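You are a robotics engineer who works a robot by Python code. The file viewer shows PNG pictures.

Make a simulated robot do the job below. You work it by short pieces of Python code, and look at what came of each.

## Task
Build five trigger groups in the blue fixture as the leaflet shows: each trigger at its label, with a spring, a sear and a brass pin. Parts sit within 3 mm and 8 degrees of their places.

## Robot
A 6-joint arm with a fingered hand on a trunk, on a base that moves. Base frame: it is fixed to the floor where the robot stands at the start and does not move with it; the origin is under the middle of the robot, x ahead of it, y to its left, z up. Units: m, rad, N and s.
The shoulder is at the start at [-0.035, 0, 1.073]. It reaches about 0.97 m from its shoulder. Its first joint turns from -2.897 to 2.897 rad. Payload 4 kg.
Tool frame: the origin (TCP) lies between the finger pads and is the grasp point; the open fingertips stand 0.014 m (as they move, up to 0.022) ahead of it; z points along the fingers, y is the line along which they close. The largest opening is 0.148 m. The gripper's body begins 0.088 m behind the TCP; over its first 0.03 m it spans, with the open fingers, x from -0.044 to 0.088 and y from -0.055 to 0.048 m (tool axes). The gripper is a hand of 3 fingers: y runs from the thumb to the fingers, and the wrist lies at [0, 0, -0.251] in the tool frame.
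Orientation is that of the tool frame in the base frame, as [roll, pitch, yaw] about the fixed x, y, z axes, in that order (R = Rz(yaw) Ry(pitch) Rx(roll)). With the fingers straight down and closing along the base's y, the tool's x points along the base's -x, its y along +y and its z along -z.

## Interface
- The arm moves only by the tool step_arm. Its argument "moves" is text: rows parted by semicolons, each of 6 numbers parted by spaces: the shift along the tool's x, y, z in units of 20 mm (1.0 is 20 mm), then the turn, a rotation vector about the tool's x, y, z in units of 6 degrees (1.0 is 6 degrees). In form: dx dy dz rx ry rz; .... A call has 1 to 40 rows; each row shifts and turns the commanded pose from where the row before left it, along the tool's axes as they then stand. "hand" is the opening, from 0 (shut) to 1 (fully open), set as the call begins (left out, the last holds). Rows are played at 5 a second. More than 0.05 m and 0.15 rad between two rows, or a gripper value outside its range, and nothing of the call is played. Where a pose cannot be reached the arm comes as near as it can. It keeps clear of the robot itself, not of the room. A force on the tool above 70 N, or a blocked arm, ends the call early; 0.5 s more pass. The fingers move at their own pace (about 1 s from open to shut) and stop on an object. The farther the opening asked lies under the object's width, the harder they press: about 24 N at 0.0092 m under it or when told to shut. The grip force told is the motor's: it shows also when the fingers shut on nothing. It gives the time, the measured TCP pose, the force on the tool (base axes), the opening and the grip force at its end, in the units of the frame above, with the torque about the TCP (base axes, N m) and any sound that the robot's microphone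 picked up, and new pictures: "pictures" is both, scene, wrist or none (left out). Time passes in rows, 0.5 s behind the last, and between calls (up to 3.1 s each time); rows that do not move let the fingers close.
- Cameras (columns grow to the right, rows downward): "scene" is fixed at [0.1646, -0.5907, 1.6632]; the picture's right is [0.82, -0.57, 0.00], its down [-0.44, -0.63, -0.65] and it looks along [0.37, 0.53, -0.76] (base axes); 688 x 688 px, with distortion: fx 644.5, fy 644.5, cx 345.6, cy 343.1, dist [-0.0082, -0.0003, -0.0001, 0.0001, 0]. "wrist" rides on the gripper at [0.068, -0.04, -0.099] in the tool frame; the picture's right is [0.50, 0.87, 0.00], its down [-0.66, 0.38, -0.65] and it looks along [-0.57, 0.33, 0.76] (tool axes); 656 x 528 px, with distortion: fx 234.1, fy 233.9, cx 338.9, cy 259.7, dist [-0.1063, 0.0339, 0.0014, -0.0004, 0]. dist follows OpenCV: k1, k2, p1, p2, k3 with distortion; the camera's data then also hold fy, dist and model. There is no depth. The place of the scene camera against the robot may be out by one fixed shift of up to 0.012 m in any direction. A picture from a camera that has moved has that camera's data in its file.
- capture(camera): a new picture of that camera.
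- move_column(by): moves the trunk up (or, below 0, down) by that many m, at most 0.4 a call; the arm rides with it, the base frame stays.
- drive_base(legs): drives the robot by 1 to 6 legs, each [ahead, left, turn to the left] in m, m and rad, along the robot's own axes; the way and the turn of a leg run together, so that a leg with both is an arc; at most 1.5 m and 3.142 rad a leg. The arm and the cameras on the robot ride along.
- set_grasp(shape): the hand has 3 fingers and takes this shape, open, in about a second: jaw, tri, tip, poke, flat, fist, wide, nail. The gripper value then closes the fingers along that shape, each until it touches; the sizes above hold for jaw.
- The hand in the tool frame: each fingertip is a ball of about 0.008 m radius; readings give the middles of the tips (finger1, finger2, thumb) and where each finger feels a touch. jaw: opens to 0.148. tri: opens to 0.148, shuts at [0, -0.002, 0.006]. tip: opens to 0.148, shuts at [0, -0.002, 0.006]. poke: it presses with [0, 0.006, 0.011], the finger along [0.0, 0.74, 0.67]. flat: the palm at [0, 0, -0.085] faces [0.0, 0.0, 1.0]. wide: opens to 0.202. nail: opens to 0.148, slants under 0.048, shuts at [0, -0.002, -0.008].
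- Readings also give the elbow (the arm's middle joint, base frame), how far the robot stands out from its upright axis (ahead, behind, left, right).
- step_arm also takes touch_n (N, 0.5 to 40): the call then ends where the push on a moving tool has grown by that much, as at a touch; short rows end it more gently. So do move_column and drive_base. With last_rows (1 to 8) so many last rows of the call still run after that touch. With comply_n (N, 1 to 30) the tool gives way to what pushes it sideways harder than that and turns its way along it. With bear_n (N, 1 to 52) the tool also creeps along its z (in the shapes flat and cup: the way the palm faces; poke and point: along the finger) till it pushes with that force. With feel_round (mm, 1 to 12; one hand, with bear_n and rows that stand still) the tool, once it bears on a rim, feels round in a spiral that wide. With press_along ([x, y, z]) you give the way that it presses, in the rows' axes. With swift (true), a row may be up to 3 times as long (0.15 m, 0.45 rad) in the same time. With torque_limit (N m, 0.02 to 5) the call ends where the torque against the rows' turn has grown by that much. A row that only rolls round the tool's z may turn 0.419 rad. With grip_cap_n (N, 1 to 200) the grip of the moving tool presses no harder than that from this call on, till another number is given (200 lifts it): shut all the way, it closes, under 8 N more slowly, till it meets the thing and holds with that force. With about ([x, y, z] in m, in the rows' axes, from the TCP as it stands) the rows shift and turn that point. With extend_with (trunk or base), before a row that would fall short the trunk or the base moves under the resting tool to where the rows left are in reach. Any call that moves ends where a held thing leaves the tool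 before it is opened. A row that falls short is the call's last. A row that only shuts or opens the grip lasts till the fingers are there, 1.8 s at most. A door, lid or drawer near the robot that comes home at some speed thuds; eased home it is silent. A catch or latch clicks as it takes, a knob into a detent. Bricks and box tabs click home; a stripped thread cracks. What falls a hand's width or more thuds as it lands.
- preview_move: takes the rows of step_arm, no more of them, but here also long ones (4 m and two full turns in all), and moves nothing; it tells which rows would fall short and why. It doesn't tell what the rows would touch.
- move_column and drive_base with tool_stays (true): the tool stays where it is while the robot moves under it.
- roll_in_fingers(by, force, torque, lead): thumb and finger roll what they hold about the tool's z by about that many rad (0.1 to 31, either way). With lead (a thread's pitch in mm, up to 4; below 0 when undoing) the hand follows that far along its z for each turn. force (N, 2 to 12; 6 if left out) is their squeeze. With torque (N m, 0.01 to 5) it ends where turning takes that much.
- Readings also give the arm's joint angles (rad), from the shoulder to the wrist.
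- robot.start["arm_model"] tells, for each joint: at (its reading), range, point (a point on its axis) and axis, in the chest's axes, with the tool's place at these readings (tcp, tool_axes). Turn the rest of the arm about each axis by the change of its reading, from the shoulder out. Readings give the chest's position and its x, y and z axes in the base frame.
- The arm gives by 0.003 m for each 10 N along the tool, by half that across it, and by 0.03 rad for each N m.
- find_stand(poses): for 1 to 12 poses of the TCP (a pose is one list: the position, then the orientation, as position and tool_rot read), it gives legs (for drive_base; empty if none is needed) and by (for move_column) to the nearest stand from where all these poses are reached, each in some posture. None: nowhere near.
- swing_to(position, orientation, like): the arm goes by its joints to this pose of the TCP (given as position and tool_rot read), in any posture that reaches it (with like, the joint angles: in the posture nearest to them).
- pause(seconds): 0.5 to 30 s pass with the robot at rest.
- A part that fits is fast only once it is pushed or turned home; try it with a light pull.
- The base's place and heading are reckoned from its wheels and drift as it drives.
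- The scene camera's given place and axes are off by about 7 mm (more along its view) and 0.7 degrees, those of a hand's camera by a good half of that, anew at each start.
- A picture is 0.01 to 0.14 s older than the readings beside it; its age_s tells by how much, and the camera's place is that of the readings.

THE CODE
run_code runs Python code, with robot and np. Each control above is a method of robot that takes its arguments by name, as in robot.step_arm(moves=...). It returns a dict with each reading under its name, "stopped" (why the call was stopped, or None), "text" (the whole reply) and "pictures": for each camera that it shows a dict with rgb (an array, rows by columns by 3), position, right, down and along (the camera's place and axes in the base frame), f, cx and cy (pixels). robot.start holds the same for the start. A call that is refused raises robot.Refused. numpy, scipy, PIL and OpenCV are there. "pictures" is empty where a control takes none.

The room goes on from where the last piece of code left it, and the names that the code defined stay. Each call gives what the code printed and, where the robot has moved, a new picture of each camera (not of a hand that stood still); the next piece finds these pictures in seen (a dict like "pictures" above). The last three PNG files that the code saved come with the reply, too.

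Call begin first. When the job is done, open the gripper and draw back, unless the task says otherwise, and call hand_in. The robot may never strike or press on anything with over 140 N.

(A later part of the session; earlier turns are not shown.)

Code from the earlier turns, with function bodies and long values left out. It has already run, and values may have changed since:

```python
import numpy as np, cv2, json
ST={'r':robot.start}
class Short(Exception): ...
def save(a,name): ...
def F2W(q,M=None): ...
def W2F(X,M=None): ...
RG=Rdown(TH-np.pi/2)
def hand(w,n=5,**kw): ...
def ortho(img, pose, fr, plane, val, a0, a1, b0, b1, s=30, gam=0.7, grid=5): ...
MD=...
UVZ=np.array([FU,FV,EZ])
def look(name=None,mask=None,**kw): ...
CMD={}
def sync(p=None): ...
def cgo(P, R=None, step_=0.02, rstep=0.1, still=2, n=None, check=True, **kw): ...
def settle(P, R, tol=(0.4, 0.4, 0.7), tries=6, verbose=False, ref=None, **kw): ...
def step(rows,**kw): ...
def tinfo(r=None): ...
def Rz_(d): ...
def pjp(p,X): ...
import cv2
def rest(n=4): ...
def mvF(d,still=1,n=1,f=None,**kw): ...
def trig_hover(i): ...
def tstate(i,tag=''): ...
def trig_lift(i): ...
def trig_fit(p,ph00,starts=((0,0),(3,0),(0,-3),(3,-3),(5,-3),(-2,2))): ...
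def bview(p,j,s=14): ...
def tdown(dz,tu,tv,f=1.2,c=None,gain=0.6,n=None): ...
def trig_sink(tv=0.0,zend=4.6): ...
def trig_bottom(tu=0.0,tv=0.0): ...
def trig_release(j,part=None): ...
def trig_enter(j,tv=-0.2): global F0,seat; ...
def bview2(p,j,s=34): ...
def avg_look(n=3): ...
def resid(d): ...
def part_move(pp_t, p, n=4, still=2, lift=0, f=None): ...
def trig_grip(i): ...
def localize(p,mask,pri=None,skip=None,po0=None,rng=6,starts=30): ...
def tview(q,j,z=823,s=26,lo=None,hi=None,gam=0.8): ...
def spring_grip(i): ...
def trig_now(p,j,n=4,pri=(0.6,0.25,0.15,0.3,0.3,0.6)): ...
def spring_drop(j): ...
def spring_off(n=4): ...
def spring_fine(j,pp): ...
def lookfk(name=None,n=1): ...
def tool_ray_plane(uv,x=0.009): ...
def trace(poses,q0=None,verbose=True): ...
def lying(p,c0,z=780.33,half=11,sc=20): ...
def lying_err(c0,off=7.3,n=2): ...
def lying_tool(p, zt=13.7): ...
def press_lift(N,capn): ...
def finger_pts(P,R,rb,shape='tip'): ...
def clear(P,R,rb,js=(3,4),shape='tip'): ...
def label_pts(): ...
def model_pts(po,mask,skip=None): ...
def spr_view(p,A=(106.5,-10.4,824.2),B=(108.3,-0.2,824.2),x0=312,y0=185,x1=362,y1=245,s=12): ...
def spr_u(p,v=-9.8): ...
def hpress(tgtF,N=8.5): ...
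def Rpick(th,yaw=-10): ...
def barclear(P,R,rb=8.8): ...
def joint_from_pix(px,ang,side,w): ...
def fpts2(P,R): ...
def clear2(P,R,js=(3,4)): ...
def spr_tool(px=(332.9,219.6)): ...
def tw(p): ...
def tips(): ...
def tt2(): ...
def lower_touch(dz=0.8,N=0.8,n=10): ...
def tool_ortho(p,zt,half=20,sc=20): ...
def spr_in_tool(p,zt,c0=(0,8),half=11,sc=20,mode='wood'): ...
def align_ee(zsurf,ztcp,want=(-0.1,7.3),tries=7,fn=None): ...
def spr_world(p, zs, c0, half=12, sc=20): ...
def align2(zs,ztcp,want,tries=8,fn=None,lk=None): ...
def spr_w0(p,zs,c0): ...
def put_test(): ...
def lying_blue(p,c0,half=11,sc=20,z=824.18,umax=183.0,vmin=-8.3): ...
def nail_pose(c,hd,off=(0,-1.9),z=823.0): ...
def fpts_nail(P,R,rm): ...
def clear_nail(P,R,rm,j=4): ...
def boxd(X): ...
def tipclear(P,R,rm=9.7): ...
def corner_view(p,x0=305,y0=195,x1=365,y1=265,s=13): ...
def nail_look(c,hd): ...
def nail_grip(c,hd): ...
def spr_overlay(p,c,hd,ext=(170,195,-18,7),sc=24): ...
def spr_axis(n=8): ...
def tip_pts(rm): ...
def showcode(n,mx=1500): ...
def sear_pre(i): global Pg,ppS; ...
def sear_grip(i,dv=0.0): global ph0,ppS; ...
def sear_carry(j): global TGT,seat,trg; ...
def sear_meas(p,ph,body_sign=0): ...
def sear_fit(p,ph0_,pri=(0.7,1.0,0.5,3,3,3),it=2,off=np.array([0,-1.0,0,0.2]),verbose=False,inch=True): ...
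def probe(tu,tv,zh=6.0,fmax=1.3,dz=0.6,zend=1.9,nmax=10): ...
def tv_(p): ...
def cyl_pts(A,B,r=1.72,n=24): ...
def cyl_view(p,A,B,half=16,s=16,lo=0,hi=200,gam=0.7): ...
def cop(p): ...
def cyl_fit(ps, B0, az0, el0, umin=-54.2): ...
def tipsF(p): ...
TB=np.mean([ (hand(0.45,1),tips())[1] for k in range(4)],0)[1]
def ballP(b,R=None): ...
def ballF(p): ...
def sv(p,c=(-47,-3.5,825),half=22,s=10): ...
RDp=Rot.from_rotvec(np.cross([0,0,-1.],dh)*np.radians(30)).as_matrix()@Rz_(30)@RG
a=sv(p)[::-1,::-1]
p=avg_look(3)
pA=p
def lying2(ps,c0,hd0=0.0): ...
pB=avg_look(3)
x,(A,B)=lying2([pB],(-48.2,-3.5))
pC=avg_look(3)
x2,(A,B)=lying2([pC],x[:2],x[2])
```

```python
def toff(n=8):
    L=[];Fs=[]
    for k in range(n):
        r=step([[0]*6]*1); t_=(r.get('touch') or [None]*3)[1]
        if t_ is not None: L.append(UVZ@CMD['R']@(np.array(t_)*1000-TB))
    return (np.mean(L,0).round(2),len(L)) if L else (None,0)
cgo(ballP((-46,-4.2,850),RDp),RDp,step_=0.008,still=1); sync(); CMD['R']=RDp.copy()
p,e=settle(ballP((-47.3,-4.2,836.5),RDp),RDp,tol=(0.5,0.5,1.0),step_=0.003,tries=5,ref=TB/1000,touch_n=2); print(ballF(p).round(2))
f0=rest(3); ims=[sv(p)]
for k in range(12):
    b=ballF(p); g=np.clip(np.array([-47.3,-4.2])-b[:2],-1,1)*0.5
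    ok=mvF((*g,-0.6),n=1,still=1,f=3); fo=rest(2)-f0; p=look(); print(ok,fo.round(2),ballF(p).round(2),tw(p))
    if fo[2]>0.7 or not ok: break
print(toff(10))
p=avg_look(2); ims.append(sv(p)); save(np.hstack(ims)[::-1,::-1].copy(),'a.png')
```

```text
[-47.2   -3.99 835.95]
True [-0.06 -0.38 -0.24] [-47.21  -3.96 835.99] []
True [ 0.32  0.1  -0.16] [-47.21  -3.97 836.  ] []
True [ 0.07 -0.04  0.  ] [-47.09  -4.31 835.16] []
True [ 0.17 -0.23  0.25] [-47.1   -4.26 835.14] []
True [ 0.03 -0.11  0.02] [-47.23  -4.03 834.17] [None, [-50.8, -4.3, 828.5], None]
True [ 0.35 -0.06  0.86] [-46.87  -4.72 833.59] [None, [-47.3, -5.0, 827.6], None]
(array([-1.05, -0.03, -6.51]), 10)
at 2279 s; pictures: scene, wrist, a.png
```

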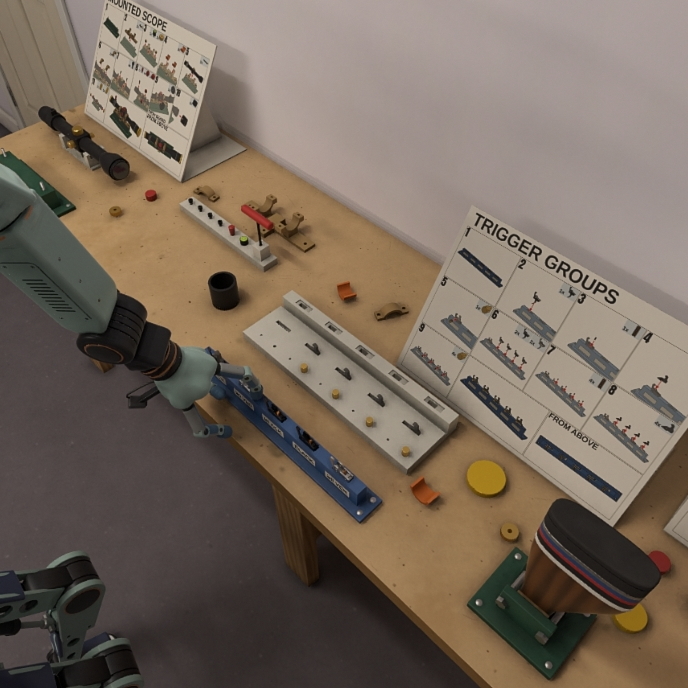

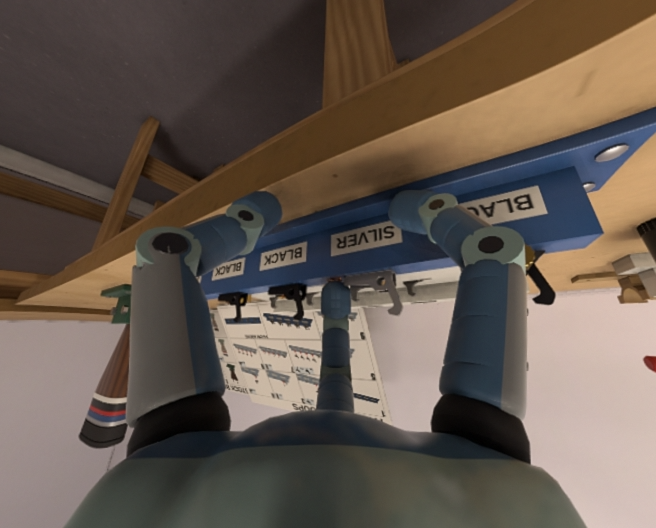

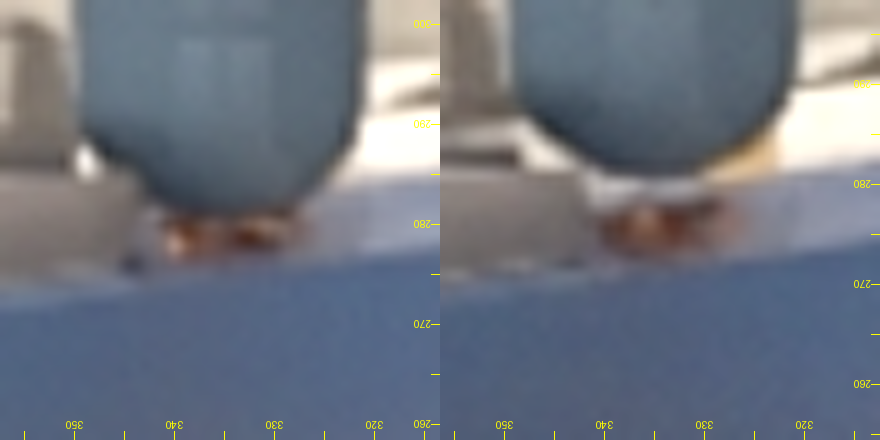

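```python
ims=[]; off=np.zeros(3)
for k in range(4):
    b=ballF(p); dv=np.clip(off[1]*0.6,-0.5,0.5)+0.1; dz=np.clip((fo[2]-1.4)*0.15,-0.3,0.3)
    ok=mvF((1.5,dv,dz),n=2,still=1); fo=rest(2)-f0; off,n_=toff(6); p=avg_look(2); print(ok,fo.round(2),ballF(p).round(2),off,n_); ims.append(sv(p,c=(-43,-4,825),half=18,s=9)[::-1,::-1])
    if off is None or abs(off[1])>1.2: break
save(np.hstack(ims).copy(),'a.png')
```

```text
True [0.09 0.26 0.9 ] [-46.5   -5.17 833.71] [-0.35  0.06 -7.29] 6
True [ 0.3  -0.12  1.34] [-44.44  -4.34 832.8 ] None 0
at 2287 s; pictures: scene, wrist, a.png
```

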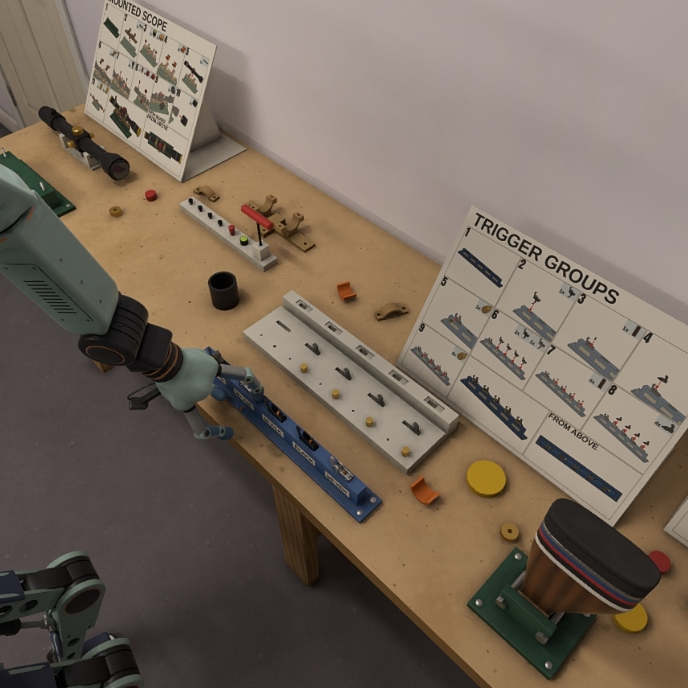

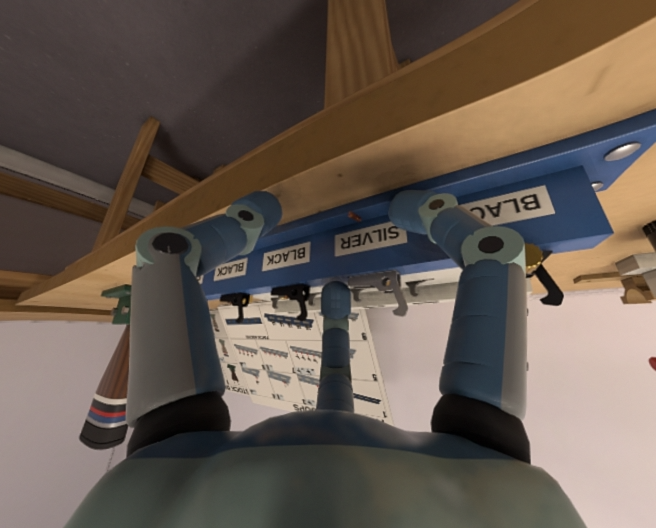

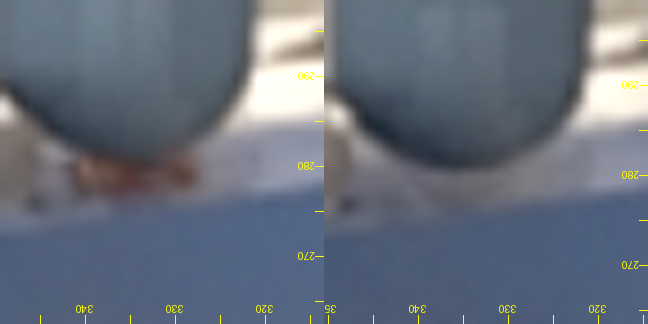

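```python
p0=avg_look(2)
mvF((0,0,12),n=3,still=0); cgo(ballP((-40,5,875),RDp),RDp,step_=0.01,still=3); p1=avg_look(3)
save(np.hstack([ortho(k['rgb'],k['pose'],F2W,'z',787.7,-85,-25,-45,-5,11,0.6) for k in (p0,p1)]),'a.png'); print(MD)
```

```text
{'fx': np.float64(398.25172269967146), 'fy': np.float64(-63.07692596450345), 'fth': np.float64(10.198299698830136), 'z0': np.float64(778.6187465030968), 'pz': np.float64(786.0474483909081), 'pu': np.float64(204.79230571174037), 'pv': np.float64(23.882846299735125), 'bz': np.float64(822.4623542136468), 'bu': np.float64(185.0315706258985), 'bv': np.float64(10.040080629684658), 'pitch': np.float64(72.02043316096498), 'k0': np.float64(-15.581986244657793), 'k1': np.float64(18.801431463508187), 'kv': np.float64(5.624615768033292), 'kz': np.float64(819.4072019798639), 'h0': np.float64(-9.899102422108161), 'h1': np.float64(6.123619076417699), 'hv': np.float64(3.5964525813826804), 'tx': np.float64(480.7252523306981), 'ty': np.float64(-53.45396202500498), 'tth': np.float64(10.184488251298754), 'tz': np.float64(796.5432526705688), 'tu': np.float64(195.1659719290121), 'tv1': np.float64(90.14886383767929), 'tv2': np.float64(120.0390182293838), 'sz': np.float64(816.6135601045117), 'su': np.float64(195.06107064296776), 'sv0': np.float64(95.95364528740554), 'tp': np.float64(76.05141730245845), 'e0': np.float64(-18.890140177067114), 'e1': 16.3, 'ev0': np.float64(56.803891205658964), 'ev1': np.float64(63.22247676136433), 'g0': -14.55, 'g1': 19.9, 'gv0': 102.3, 'gv1': 113.7}
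at 2289 s; pictures: scene, wrist, a.png
```

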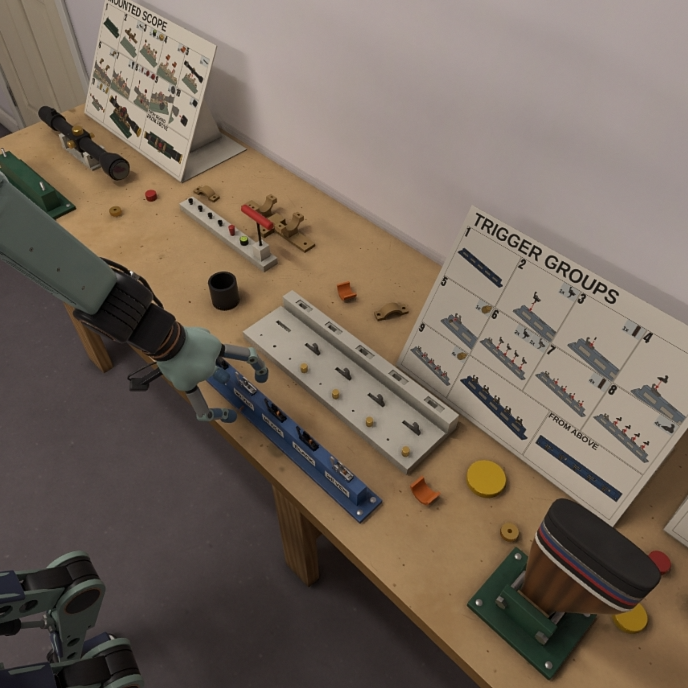

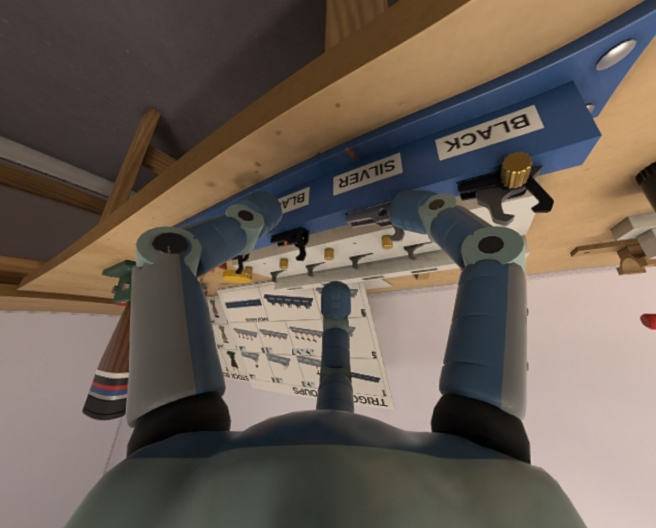

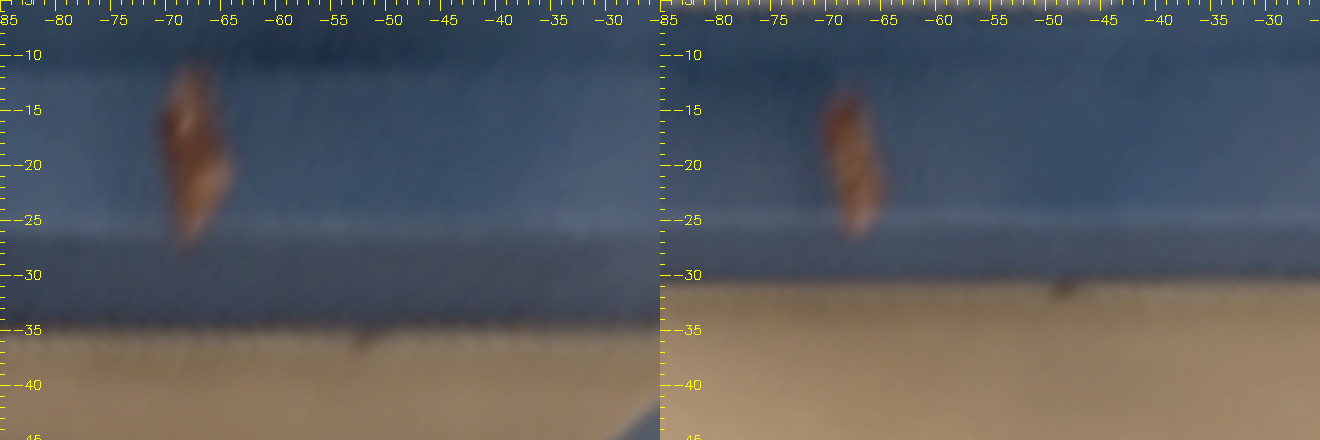

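```python
cgo(ballP((-40,0,905),RDp),RDp,step_=0.01,still=0)
RPk=Rz_(90)@RG; print((UVZ@RPk).round(2))
way=[(F2W((-70,-45,905)),Rz_(30)@RG),(F2W((-70,-45,905)),Rz_(65)@RG),(F2W((-70,-20,802)),Rz_(65)@RG),(F2W((-50,-40,794)),Rz_(90)@RG),(F2W((250,-40,794)),Rz_(90)@RG)]
qq,ok=trace([(CMD['P'],CMD['R'])]+way); print(ok)
cgo(*way[0],step_=0.012,still=1)
r=robot.set_grasp(shape='poke'); ST['r']=r; print(r['text'][:900]); hand(0.0,4); print(tips(),tinfo())
p=avg_look(2)
```

```text
[[-0. -1.  0.]
 [-1.  0.  0.]
 [ 0.  0. -1.]]
[-70. -45. 905.] [-0.    0.34  0.    1.87 -0.    0.76 -0.7 ] min|q6| 0.22 True
[-70. -45. 905.] [-0.    0.34  0.    1.87 -0.    0.76 -1.31] min|q6| 0.76 True
[-70. -20. 802.] [-0.01  0.59  0.    1.8  -0.    0.58 -1.3 ] min|q6| 0.58 True
[-50. -40. 794.] [ 0.04  0.58  0.    1.86  0.01  0.54 -1.8 ] min|q6| 0.54 True
[250. -40. 794.] [ 0.52  0.87  0.    1.25  0.11  0.88 -2.34] min|q6| 0.55 True
True
clock: 2293.6
position: [0.3405, -0.0016, 0.9068]
tool_rot: [-3.139, -0.006, 2.266]
force: [-0.6, 0.1, 0.5]
torque: [0.01, -0.05, 0.01]
width: 0.0
gripper_force: 0.0
shape: poke
fingertips: [[0.0152, 0.0084, -0.0285], [-0.0147, 0.0075, -0.0292], [0.0004, 0.0019, 0.005]]
joint angles: [0.002, 0.344, 0.0, 1.862, 0.002, 0.771, -0.703]
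elbow: [0.0739, 0.0034, 1.3786]
trunk travel left (down, up): [-0.225, 0.092]
robot x, y, heading: [-0.1057, 0.0014, -0.006]
stands out: [0.524, 0.302, 0.354, 0.26]
chest position: [-0.1721, 0.001, 1.0783]
chest axes: [[0.9857, -0.0057, -0.1686], [0.0058, 1.0, 0.0], [0.1686, -0.001, 0.9857]]
[[ 15.9  10.  -32.5]
 [-17.    8.8 -32.9]
 [  0.1  -0.3   6.1]] t 2294.6 r [18.8 19.1  0.3] w 0.0 gf 0.1 touch None
at 2295 s; pictures: scene, wrist
```

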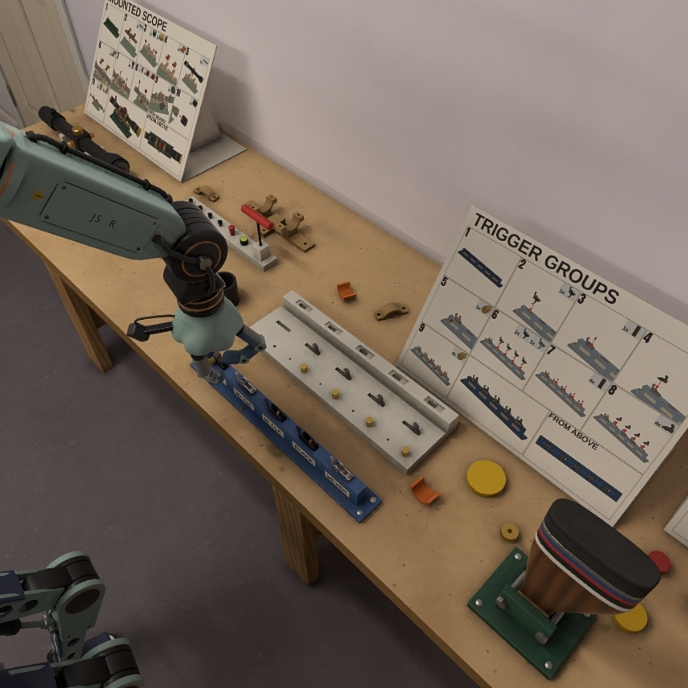

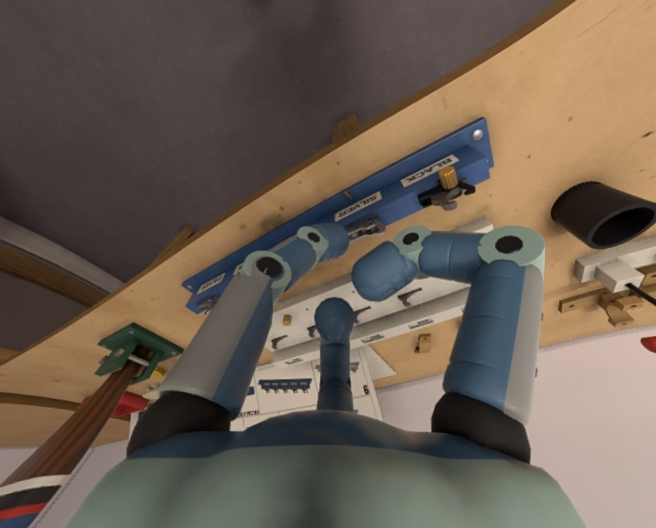

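```python
r=robot.set_grasp(shape='tip'); ST['r']=r; hand(0.55,5)
TT=np.mean([(hand(0.55,1),tips())[1] for k in range(5)],0); TB=TT[2]; print(TT.round(1))
RL=Rz_(65)@RG
def lying2(ps,c0,hd0=0.0,z=824.18,thr=-0.02):
    from scipy.optimize import minimize
    data=[]
    for p_ in ps:
        c=pjp(p_,F2W(np.array([[*c0,z]])))[0].round().astype(int); x0,y0=c[0]-30,c[1]-25
        m=cv2.resize(cop(p_)[y0:y0+50,x0:x0+60].astype(np.float32),None,fx=4,fy=4,interpolation=cv2.INTER_CUBIC); data.append((p_,x0,y0,np.clip(m-thr,-0.1,0.15)))
    def ends(x):
        d=np.array([np.cos(np.radians(x[2])),np.sin(np.radians(x[2])),0]); c=np.array([x[0],x[1],z]); return c-5.2*d,c+5.2*d
    def f(x):
        A,B=ends(x); t=0
        for p_,x0,y0,m in data:
            uv=(pjp(p_,F2W(cyl_pts(A,B)))-[x0,y0]+0.5)*4-0.5; M=np.zeros(m.shape,np.uint8); cv2.fillConvexPoly(M,cv2.convexHull((uv*16).astype(np.int32)),255,cv2.LINE_AA,4); t-=(M*m).sum()/M.sum()
        return t
    x0_=np.r_[c0,hd0]; r=minimize(f,x0_,method='Nelder-Mead',options=dict(initial_simplex=np.vstack([x0_,x0_+np.diag([1,1,8.])]),xatol=0.02,fatol=1e-5))
    return r.x,ends(r.x)
def thb(b,R): return F2W(b)-R@TB/1000
cgo(thb((-78,-24,890),RL),RL,step_=0.012,still=0)
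print(np.array([W2F(thb((-78,-20.5,797),RL)+RL@t/1000) for t in TT]).round(1))
try: cgo(thb((-78,-24,825),RL),RL,step_=0.008,still=3,touch_n=3)
except Short: print('short'); sync()
p=avg_look(3); print(ballF(p).round(2),p['q'],tt2())
x,(A,B)=lying2([p],(-67.5,-19.5),100,z=787.77); print(x.round(2),A.round(1),B.round(1))
save(np.hstack([cyl_view(p,A,B,half=16,s=14,hi=170),cv2.resize(ortho(p['rgb'],p['pose'],F2W,'z',787.7,-85,-50,-38,-8,15,0.6),(522,448))]),'a.png')
```

```text
[[ 42.2  24.4   5.6]
 [-41.9  23.9   5.4]
 [  0.2 -48.6   6.2]]
[[-161.9  -27.7  797.6]
 [-125.9   48.3  797.8]
 [ -78.   -20.5  797. ]]
[-77.18 -23.43 826.1 ] {'n': 709, 'inl': 0.81, 'd': [-0.5, -0.2, -0.2, -0.0, 1.5, -0.6], 'sd': [0.11, 0.19, 0.19]} None
code427:15: RuntimeWarning: invalid value encountered in divide
  uv=(pjp(p_,F2W(cyl_pts(A,B)))-[x0,y0]+0.5)*4-0.5; M=np.zeros(m.shape,np.uint8); cv2.fillConvexPoly(M,cv2.convexHull((uv*16).astype(np.int32)),255,cv2.LINE_AA,4); t-=(M*m).sum()/M.sum()
[-65.63 -38.62 100.23] [-64.7 -43.7 787.8] [-66.6 -33.5 787.8]
at 2305 s; pictures: scene, wrist, a.png
```

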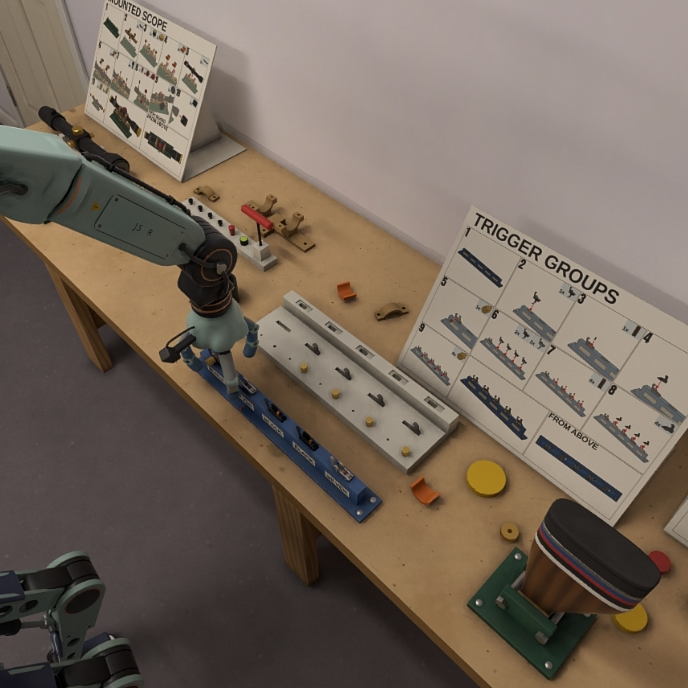

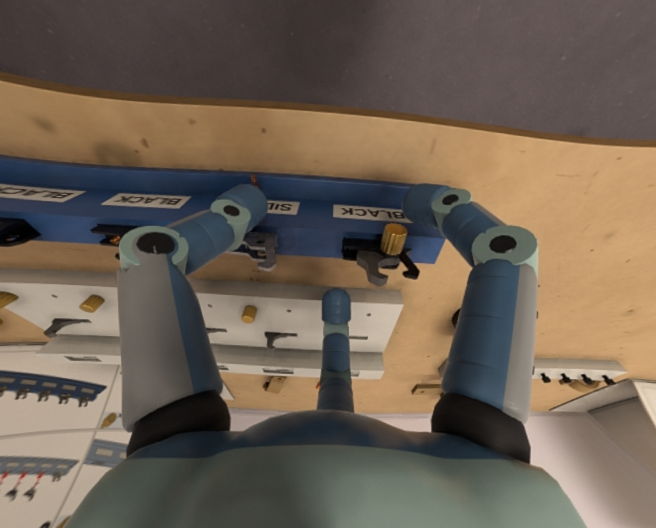

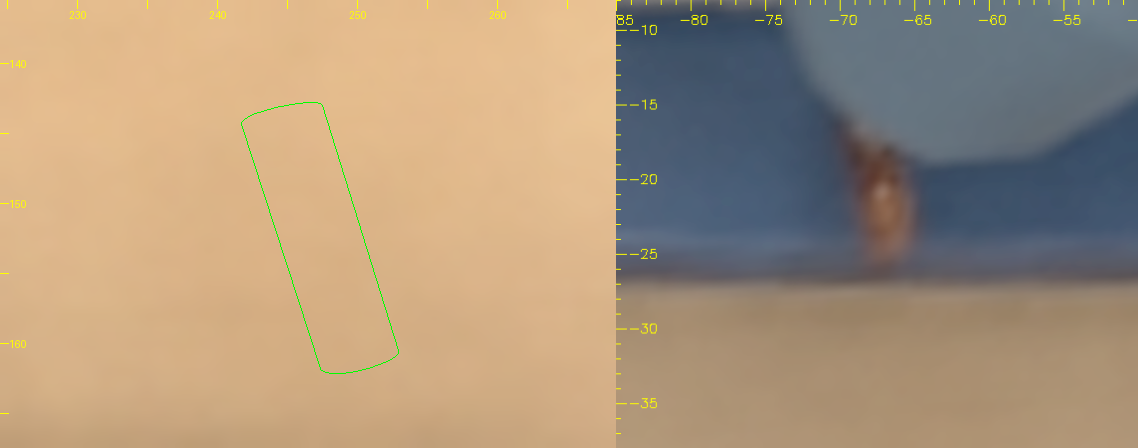

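```python
try:
    cgo(thb((-81,-23.5,806),RL),RL,step_=0.005,still=1,touch_n=2.5)
    p,e=settle(thb((-81,-20.2,800),RL),RL,tol=(0.8,0.5,1.0),step_=0.002,tries=4,ref=TB/1000,touch_n=2.5)
except Short: print('short'); p=sync()
print(ballF(p).round(2),p['q']['inl'],tw(p))
f0=rest(3)
for k in range(9):
    b=ballF(p); g=np.clip(np.array([-81,-19.9])-b[:2],-1,1)*0.5
    ok=mvF((*g,-0.7),n=1,still=1,f=3); fo=rest(2)-f0; p=look(); print(ok,fo.round(2),ballF(p).round(2),tw(p))
    if np.linalg.norm(fo)>0.8 or not ok: break
for k in range(4): hand(0.55,1); print(tw(p))
p=avg_look(2); save(sv(p,c=(-72,-20,790),half=30,s=12)[::-1,::-1].copy(),'a.png')
```

```text
[-80.65 -20.42 800.31] 0.79 []
True [ 0.   -0.38 -0.02] [-82.21 -20.31 799.13] []
True [ 0.18 -0.37 -0.21] [-81.4  -19.74 799.34] []
True [-0.19 -0.16  0.32] [-80.68 -20.46 797.8 ] []
True [-0.53 -0.06 -0.03] [-80.67 -20.47 797.78] []
True [ 0.02 -0.33 -0.18] [-80.77 -20.44 796.88] []
True [-0.29 -0.31 -0.07] [-79.88 -19.68 796.69] []
True [ 0.53 -0.07  2.2 ] [-80.6  -19.05 796.73] [[-167.1, -23.6, 788.0], None, None]
[[-167.5, -23.4, 788.3], None, None]
[[-167.3, -23.9, 788.6], None, None]
[[-167.9, -22.6, 788.1], None, None]
[[-167.1, -23.5, 788.4], None, None]
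at 2320 s; pictures: scene, wrist, a.png
```

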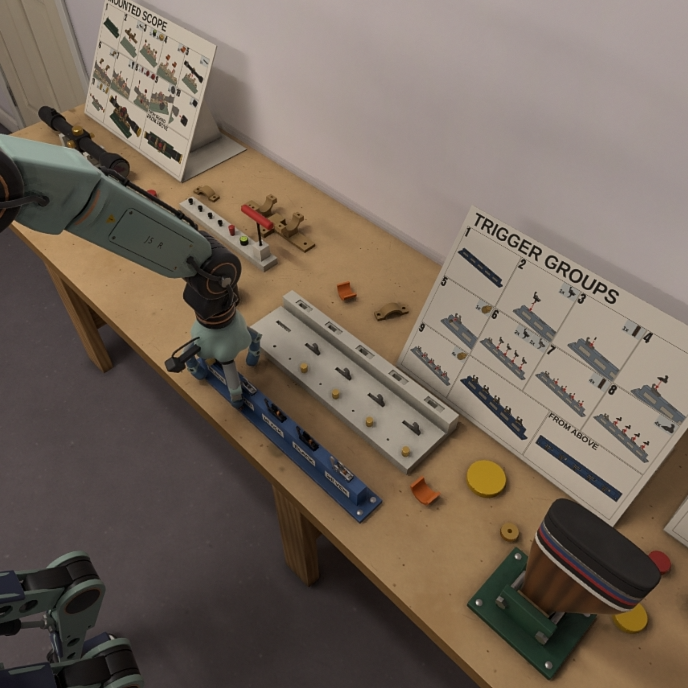

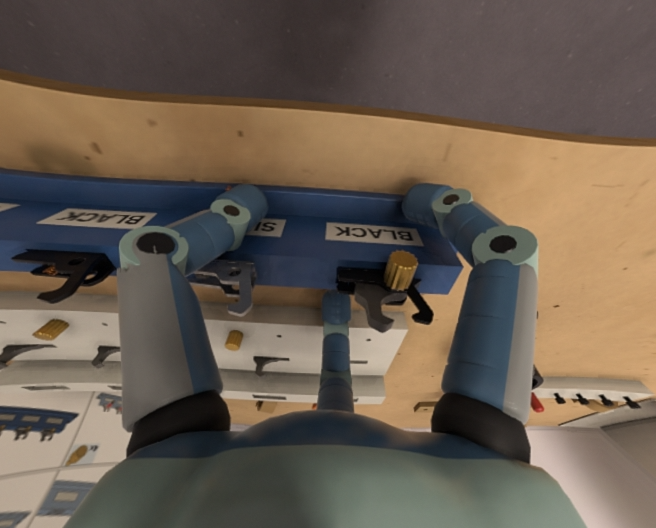

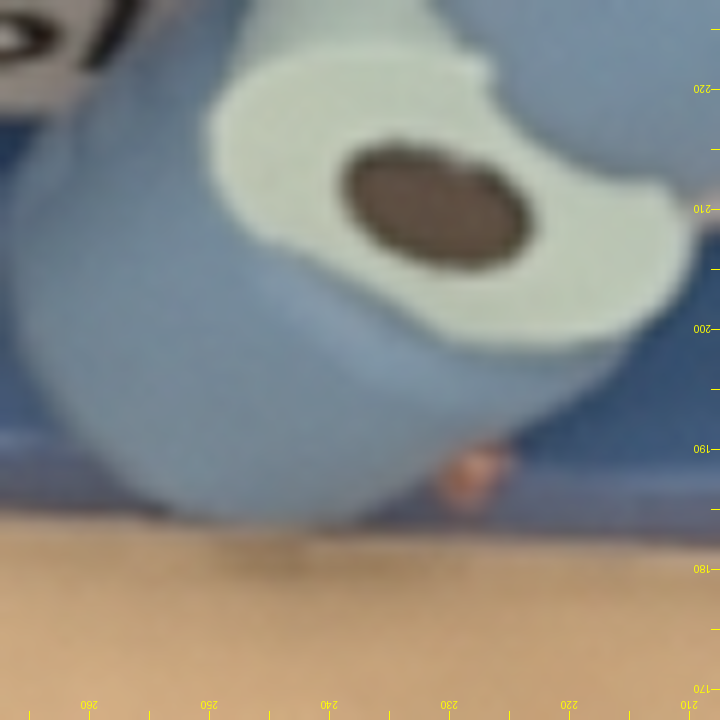

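```python
mvF((0,0,0.5),n=1,still=1)
ims=[]
path=[(-77.5,-19.7),(-74.5,-20.0),(-72,-20.6),(-69.5,-21.6),(-67,-22.8),(-64.5,-24)]
for tg in path:
    p=look(); b=ballF(p); e=np.r_[tg,797.0]-b; e[2]=np.clip(e[2],-0.6,0.6)*0.6; e[1]*=0.8
    ok=mvF(e,n=3,still=2,f=3); p=avg_look(2); print(ok,ST['r']['force'],ballF(p).round(2),tw(p))
    ims.append(ortho(p['rgb'],p['pose'],F2W,'z',787.7,-80,-45,-45,-15,12,0.6))
    if not ok: break
while len(ims)<6: ims.append(ims[-1]*0)
save(np.vstack([np.hstack(ims[:3]),np.hstack(ims[3:])]),'a.png')
```

```text
False [0.6, 0.1, -0.5] [-78.51 -19.94 796.72] []
at 2322 s; pictures: scene, wrist, a.png
```

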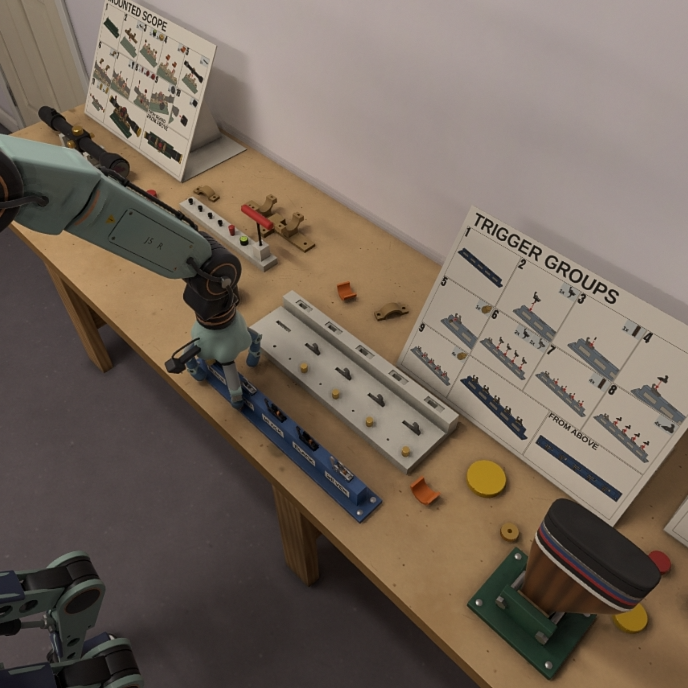

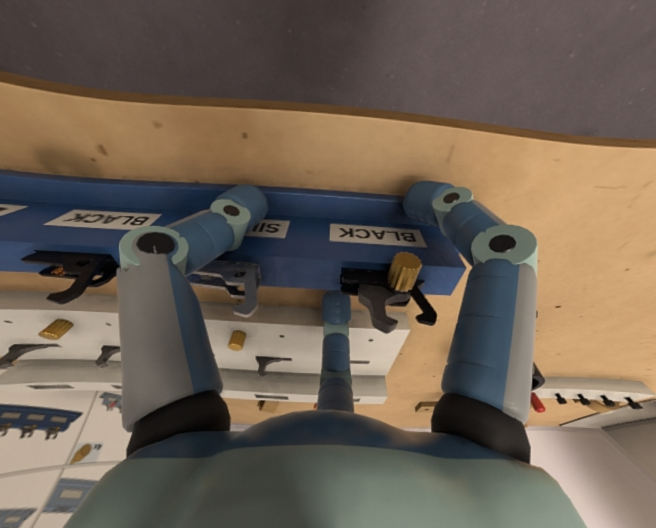

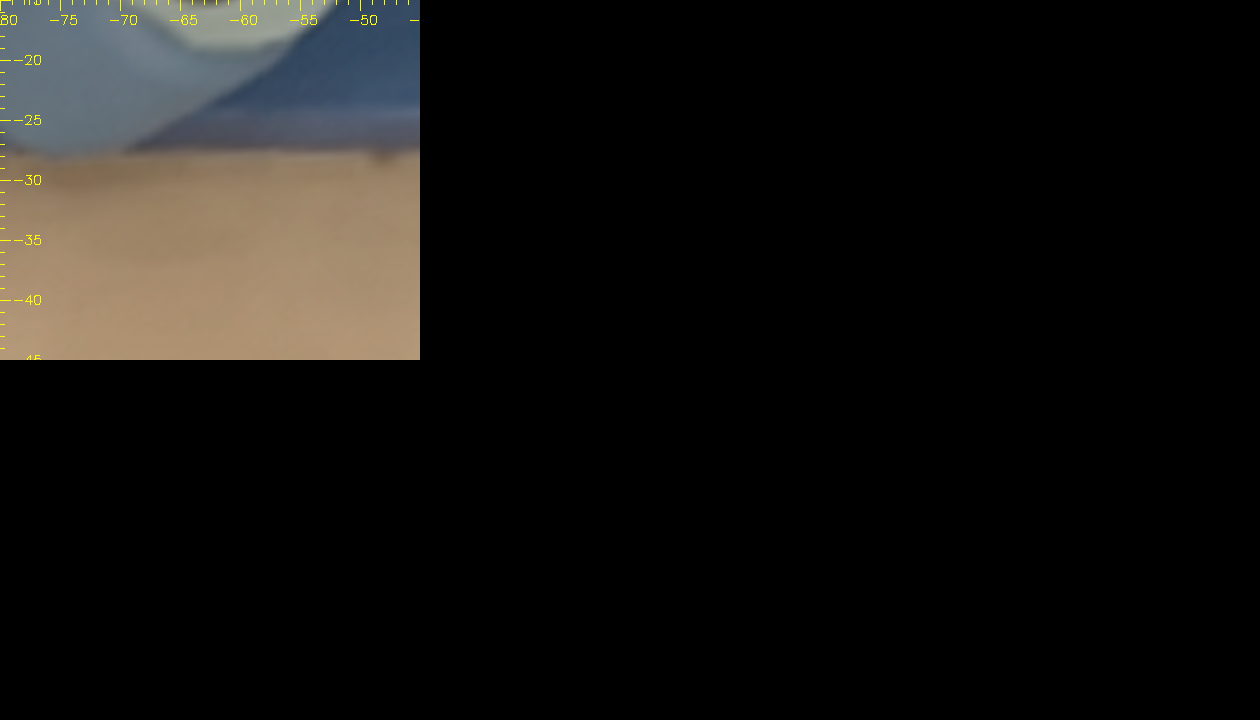

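```python
CMD['R']=RL.copy()
for tg in path[1:5]:
    p=look(); b=ballF(p); e=np.r_[tg,796.8]-b; e[2]=np.clip(e[2],-0.6,0.6)*0.6; e[1]*=0.8
    ok=mvF(e,n=3,still=2,f=4); p=look(); print(ok,ST['r']['force'],ballF(p).round(2),tw(p))
    if not ok: break
mvF((-16,-1,3),n=3,still=2); p=avg_look(3); print(ballF(p).round(2))
save(ortho(p['rgb'],p['pose'],F2W,'z',787.7,-80,-40,-45,-10,20,0.6),'a.png')
```

```text
True [-0.8, 0.4, 0.7] [-74.43 -19.63 796.06] [[-162.0, -24.4, 787.8], None, None]
True [0.2, -0.5, 0.0] [-72.32 -20.36 797.27] []
True [-0.5, 0.1, -0.4] [-70.21 -21.66 796.33] []
True [-0.1, -0.5, 0.2] [-66.12 -21.77 797.25] []
[-82.47 -22.79 799.92]
at 2328 s; pictures: scene, wrist, a.png
```

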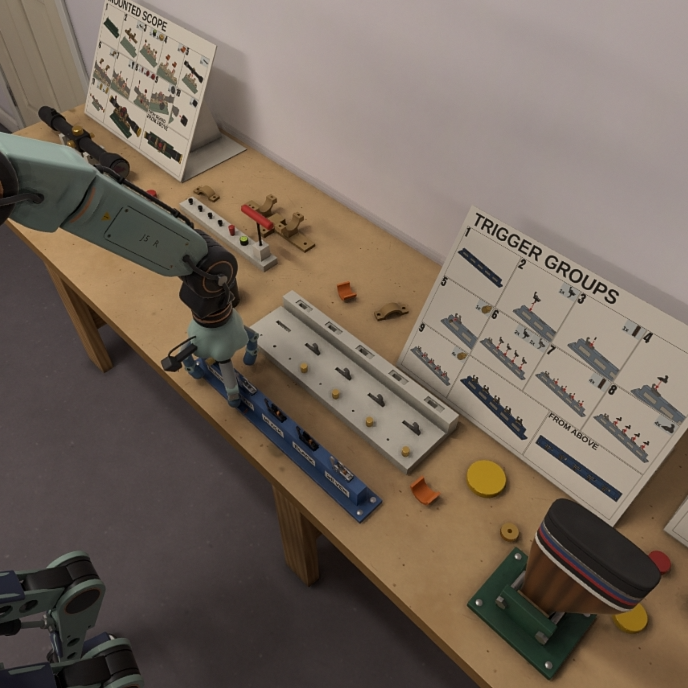

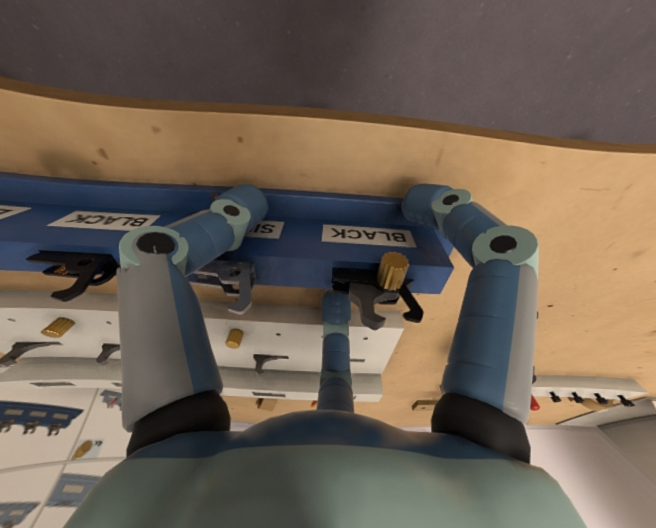

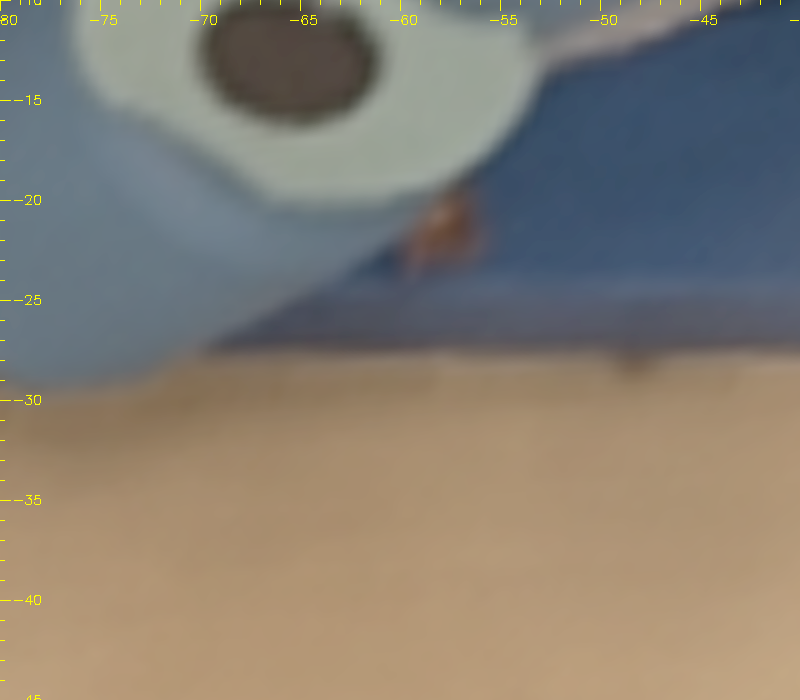

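```python
mvF((-4,-14,4),n=3,still=0); mvF((-8,-8,4),n=2,still=2); p=avg_look(3); print(ballF(p).round(2),tw(p))
save(ortho(p['rgb'],p['pose'],F2W,'z',787.7,-80,-40,-40,-5,20,0.6),'a.png')
```

```text
[-94.26 -45.54 808.63] []
at 2330 s; pictures: scene, wrist, a.png
```

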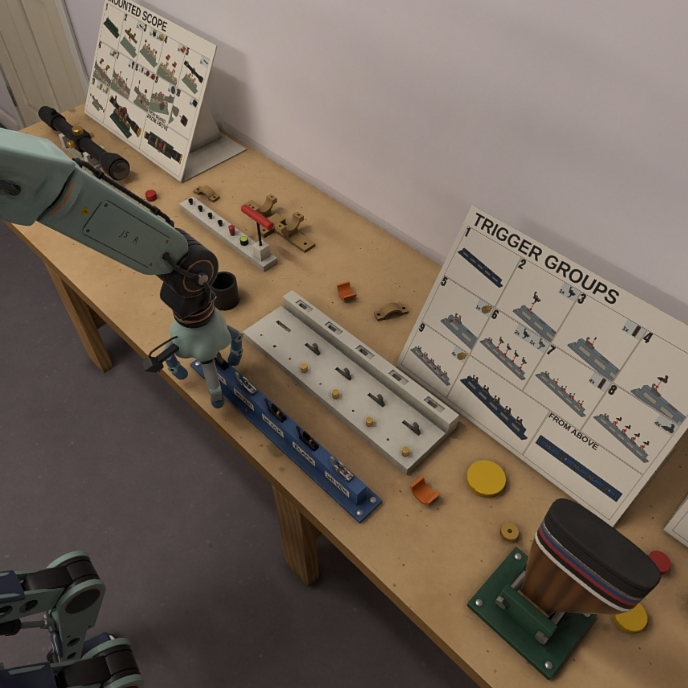

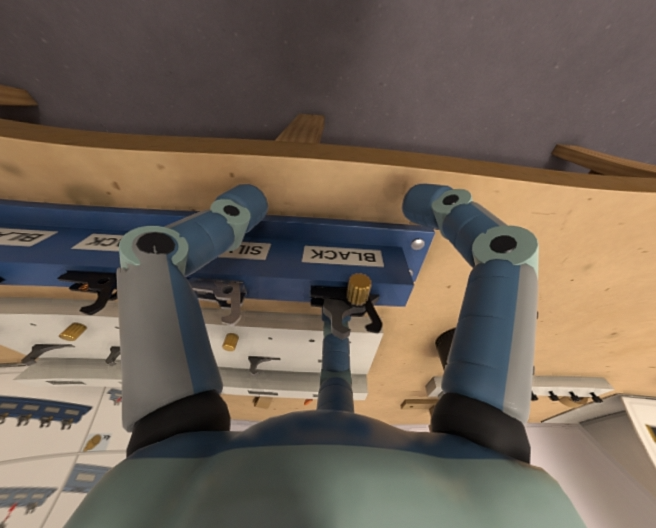

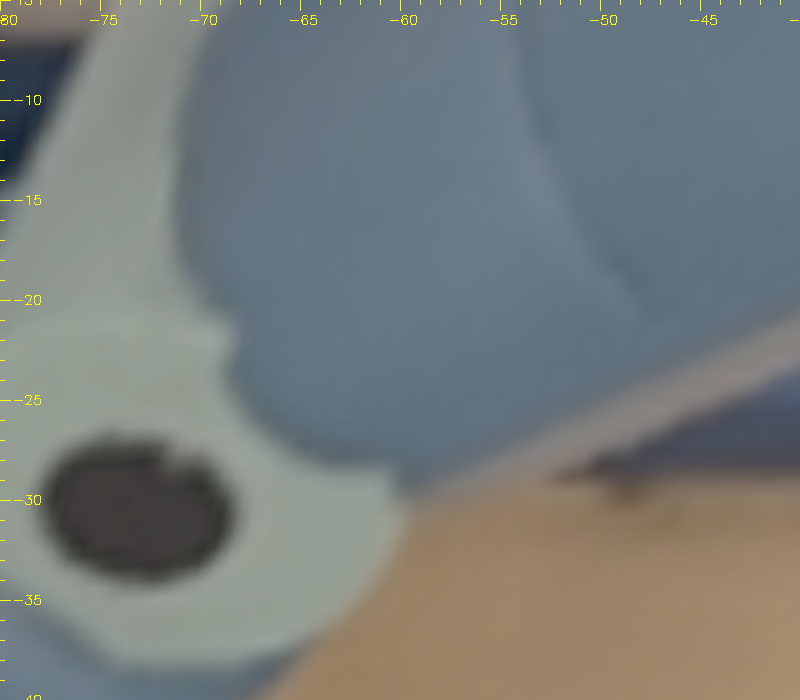

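```python
cgo(thb((-90,-30,814),RL),RL,step_=0.008,still=0); cgo(thb((-28,-28,814),RL),RL,step_=0.012,still=3); p=avg_look(3); print(ballF(p).round(2),tw(p),p['q']['inl'])
save(ortho(p['rgb'],p['pose'],F2W,'z',787.7,-80,-40,-40,-5,20,0.6),'a.png')
```

```text
[-27.57 -27.84 813.5 ] [] 0.79
at 2333 s; pictures: scene, wrist, a.png
```

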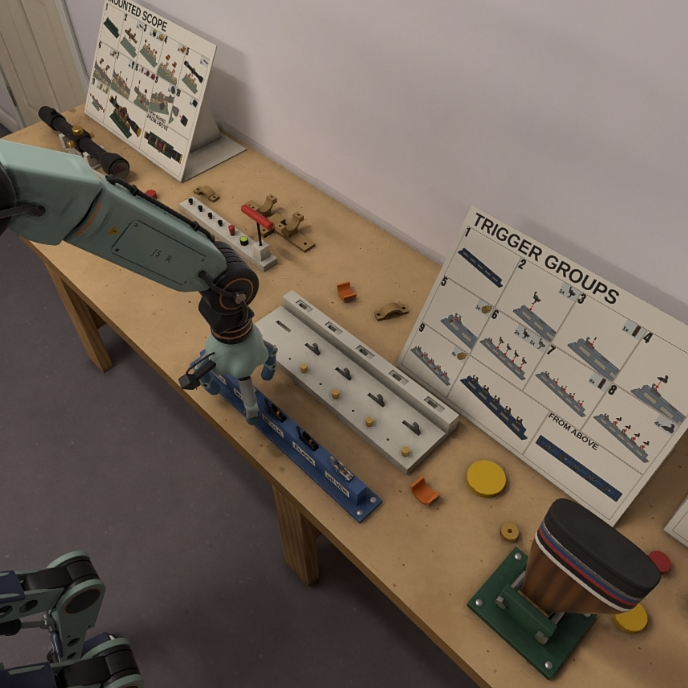

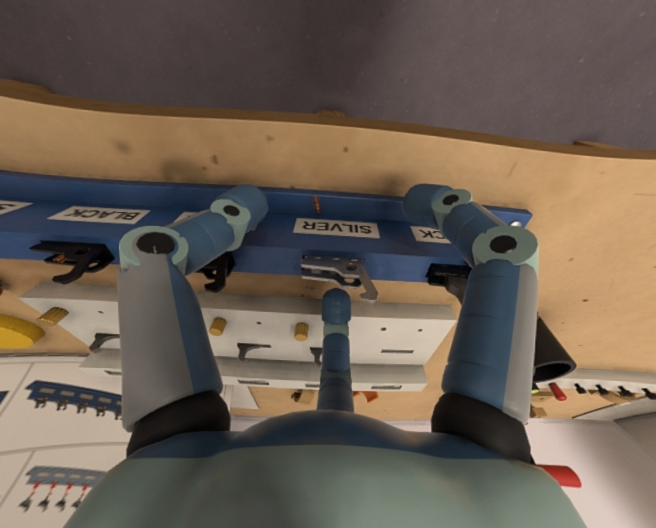

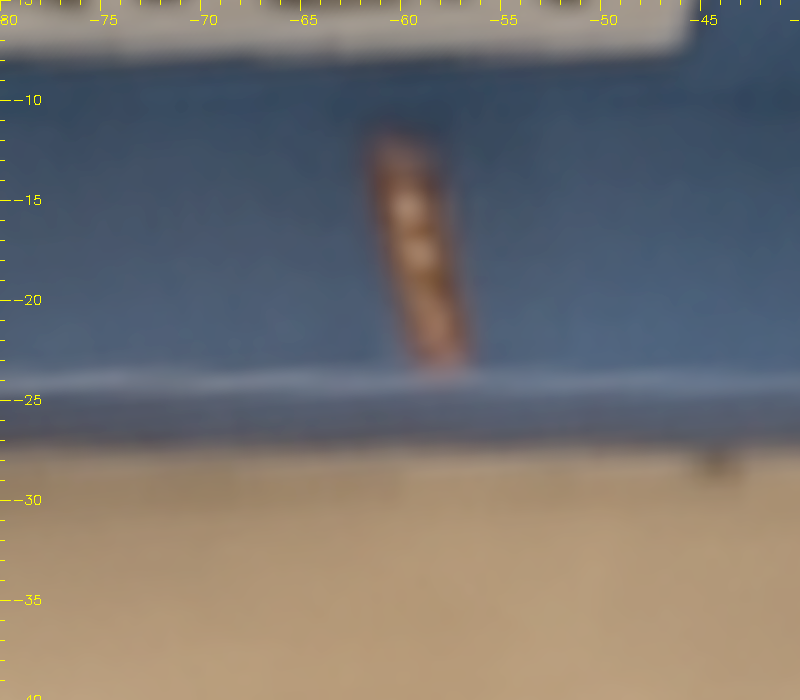

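```python
RL2=Rz_(42)@RG; TB=TT[0]
print(np.array([W2F(thb((-50,-19.6,797),RL2)+RL2@t/1000) for t in TT]).round(1))
def ledge_view(c,R,z=787.7,back=(22,-8,16),ext=None):
    mvF(back,n=4,still=3); p=avg_look(3)
    ext=ext or (c[0]-20,c[0]+20,-45,-8)
    return p,ortho(p['rgb'],p['pose'],F2W,'z',z,*ext,18,0.6)
cgo(thb((-46,-27,814),RL2),RL2,step_=0.012,still=1); p=sync(); CMD['R']=RL2.copy()
try:
    p,e=settle(thb((-47,-19.8,800),RL2),RL2,tol=(0.8,0.5,1.0),step_=0.003,tries=4,ref=TB/1000,touch_n=2.5)
except Short: print('short'); p=sync()
print(ballF(p).round(2),p['q']['inl'],tw(p)); f0=rest(3)
for k in range(9):
    b=ballF(p); g=np.clip(np.array([-47,-19.5])-b[:2],-1,1)*0.5
    ok=mvF((*g,-0.7),n=1,still=1,f=3); fo=rest(2)-f0; p=look(); print(ok,fo.round(2),ballF(p).round(2),tw(p))
    if np.linalg.norm(fo)>0.8 or not ok: break
ZL=ballF(p)[2]+0.3
mvF((0,0,0.7),n=1,still=1)
def plough(path,z,f=4):
    for tg in path:
        p=look(); b=ballF(p); e=np.r_[tg,z]-b; e[2]=np.clip(e[2],-0.6,0.6)*0.6; e[1]*=0.8
        ok=mvF(e,n=max(2,int(np.linalg.norm(e)/1.0)),still=2,f=f); p=look(); print(ok,ST['r']['force'],ballF(p).round(2),tw(p))
        if not ok: return False
    return True
plough([(-51,-19.5),(-55,-19.5),(-59,-19.6),(-63,-19.8),(-67,-20.2)],ZL)
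p,a=ledge_view((-72,-20),RL2,back=(30,-6,14)); save(a,'a.png')
```

```text
[[-50.  -19.6 797. ]
 [ 12.8  36.3 797.2]
 [ 30.1 -45.7 796.4]]
[-47.15 -19.73 799.55] 0.81 []
True [0.44 0.11 0.04] [-47.15 -19.88 799.48] []
True [-0.04  0.08 -0.19] [-47.21 -19.77 798.3 ] []
True [ 0.03  0.08 -0.27] [-47.68 -19.27 798.54] []
True [0.3  0.42 0.06] [-47.86 -19.18 797.43] []
True [ 0.09 -0.06  0.  ] [-47.14 -19.84 797.39] []
True [0.34 0.06 1.37] [-47.24 -19.78 797.2 ] [[-47.9, -20.2, 788.5], None, None]
True [-0.4, -0.6, 1.9] [-50.93 -19.03 796.88] [[-52.5, -18.9, 787.5], None, None]
True [0.2, 0.1, 1.5] [-54.4  -19.35 797.61] [[-55.0, -21.3, 788.1], None, None]
True [-0.3, -0.3, -0.1] [-59.14 -19.99 797.39] [[-59.8, -19.7, 788.6], None, None]
True [-0.1, -0.3, 0.0] [-63.22 -19.4  796.64] [[-64.1, -19.9, 788.8], None, None]
True [-0.1, 0.6, -0.8] [-66.7  -20.56 797.58] []
at 2356 s; pictures: scene, wrist, a.png
```

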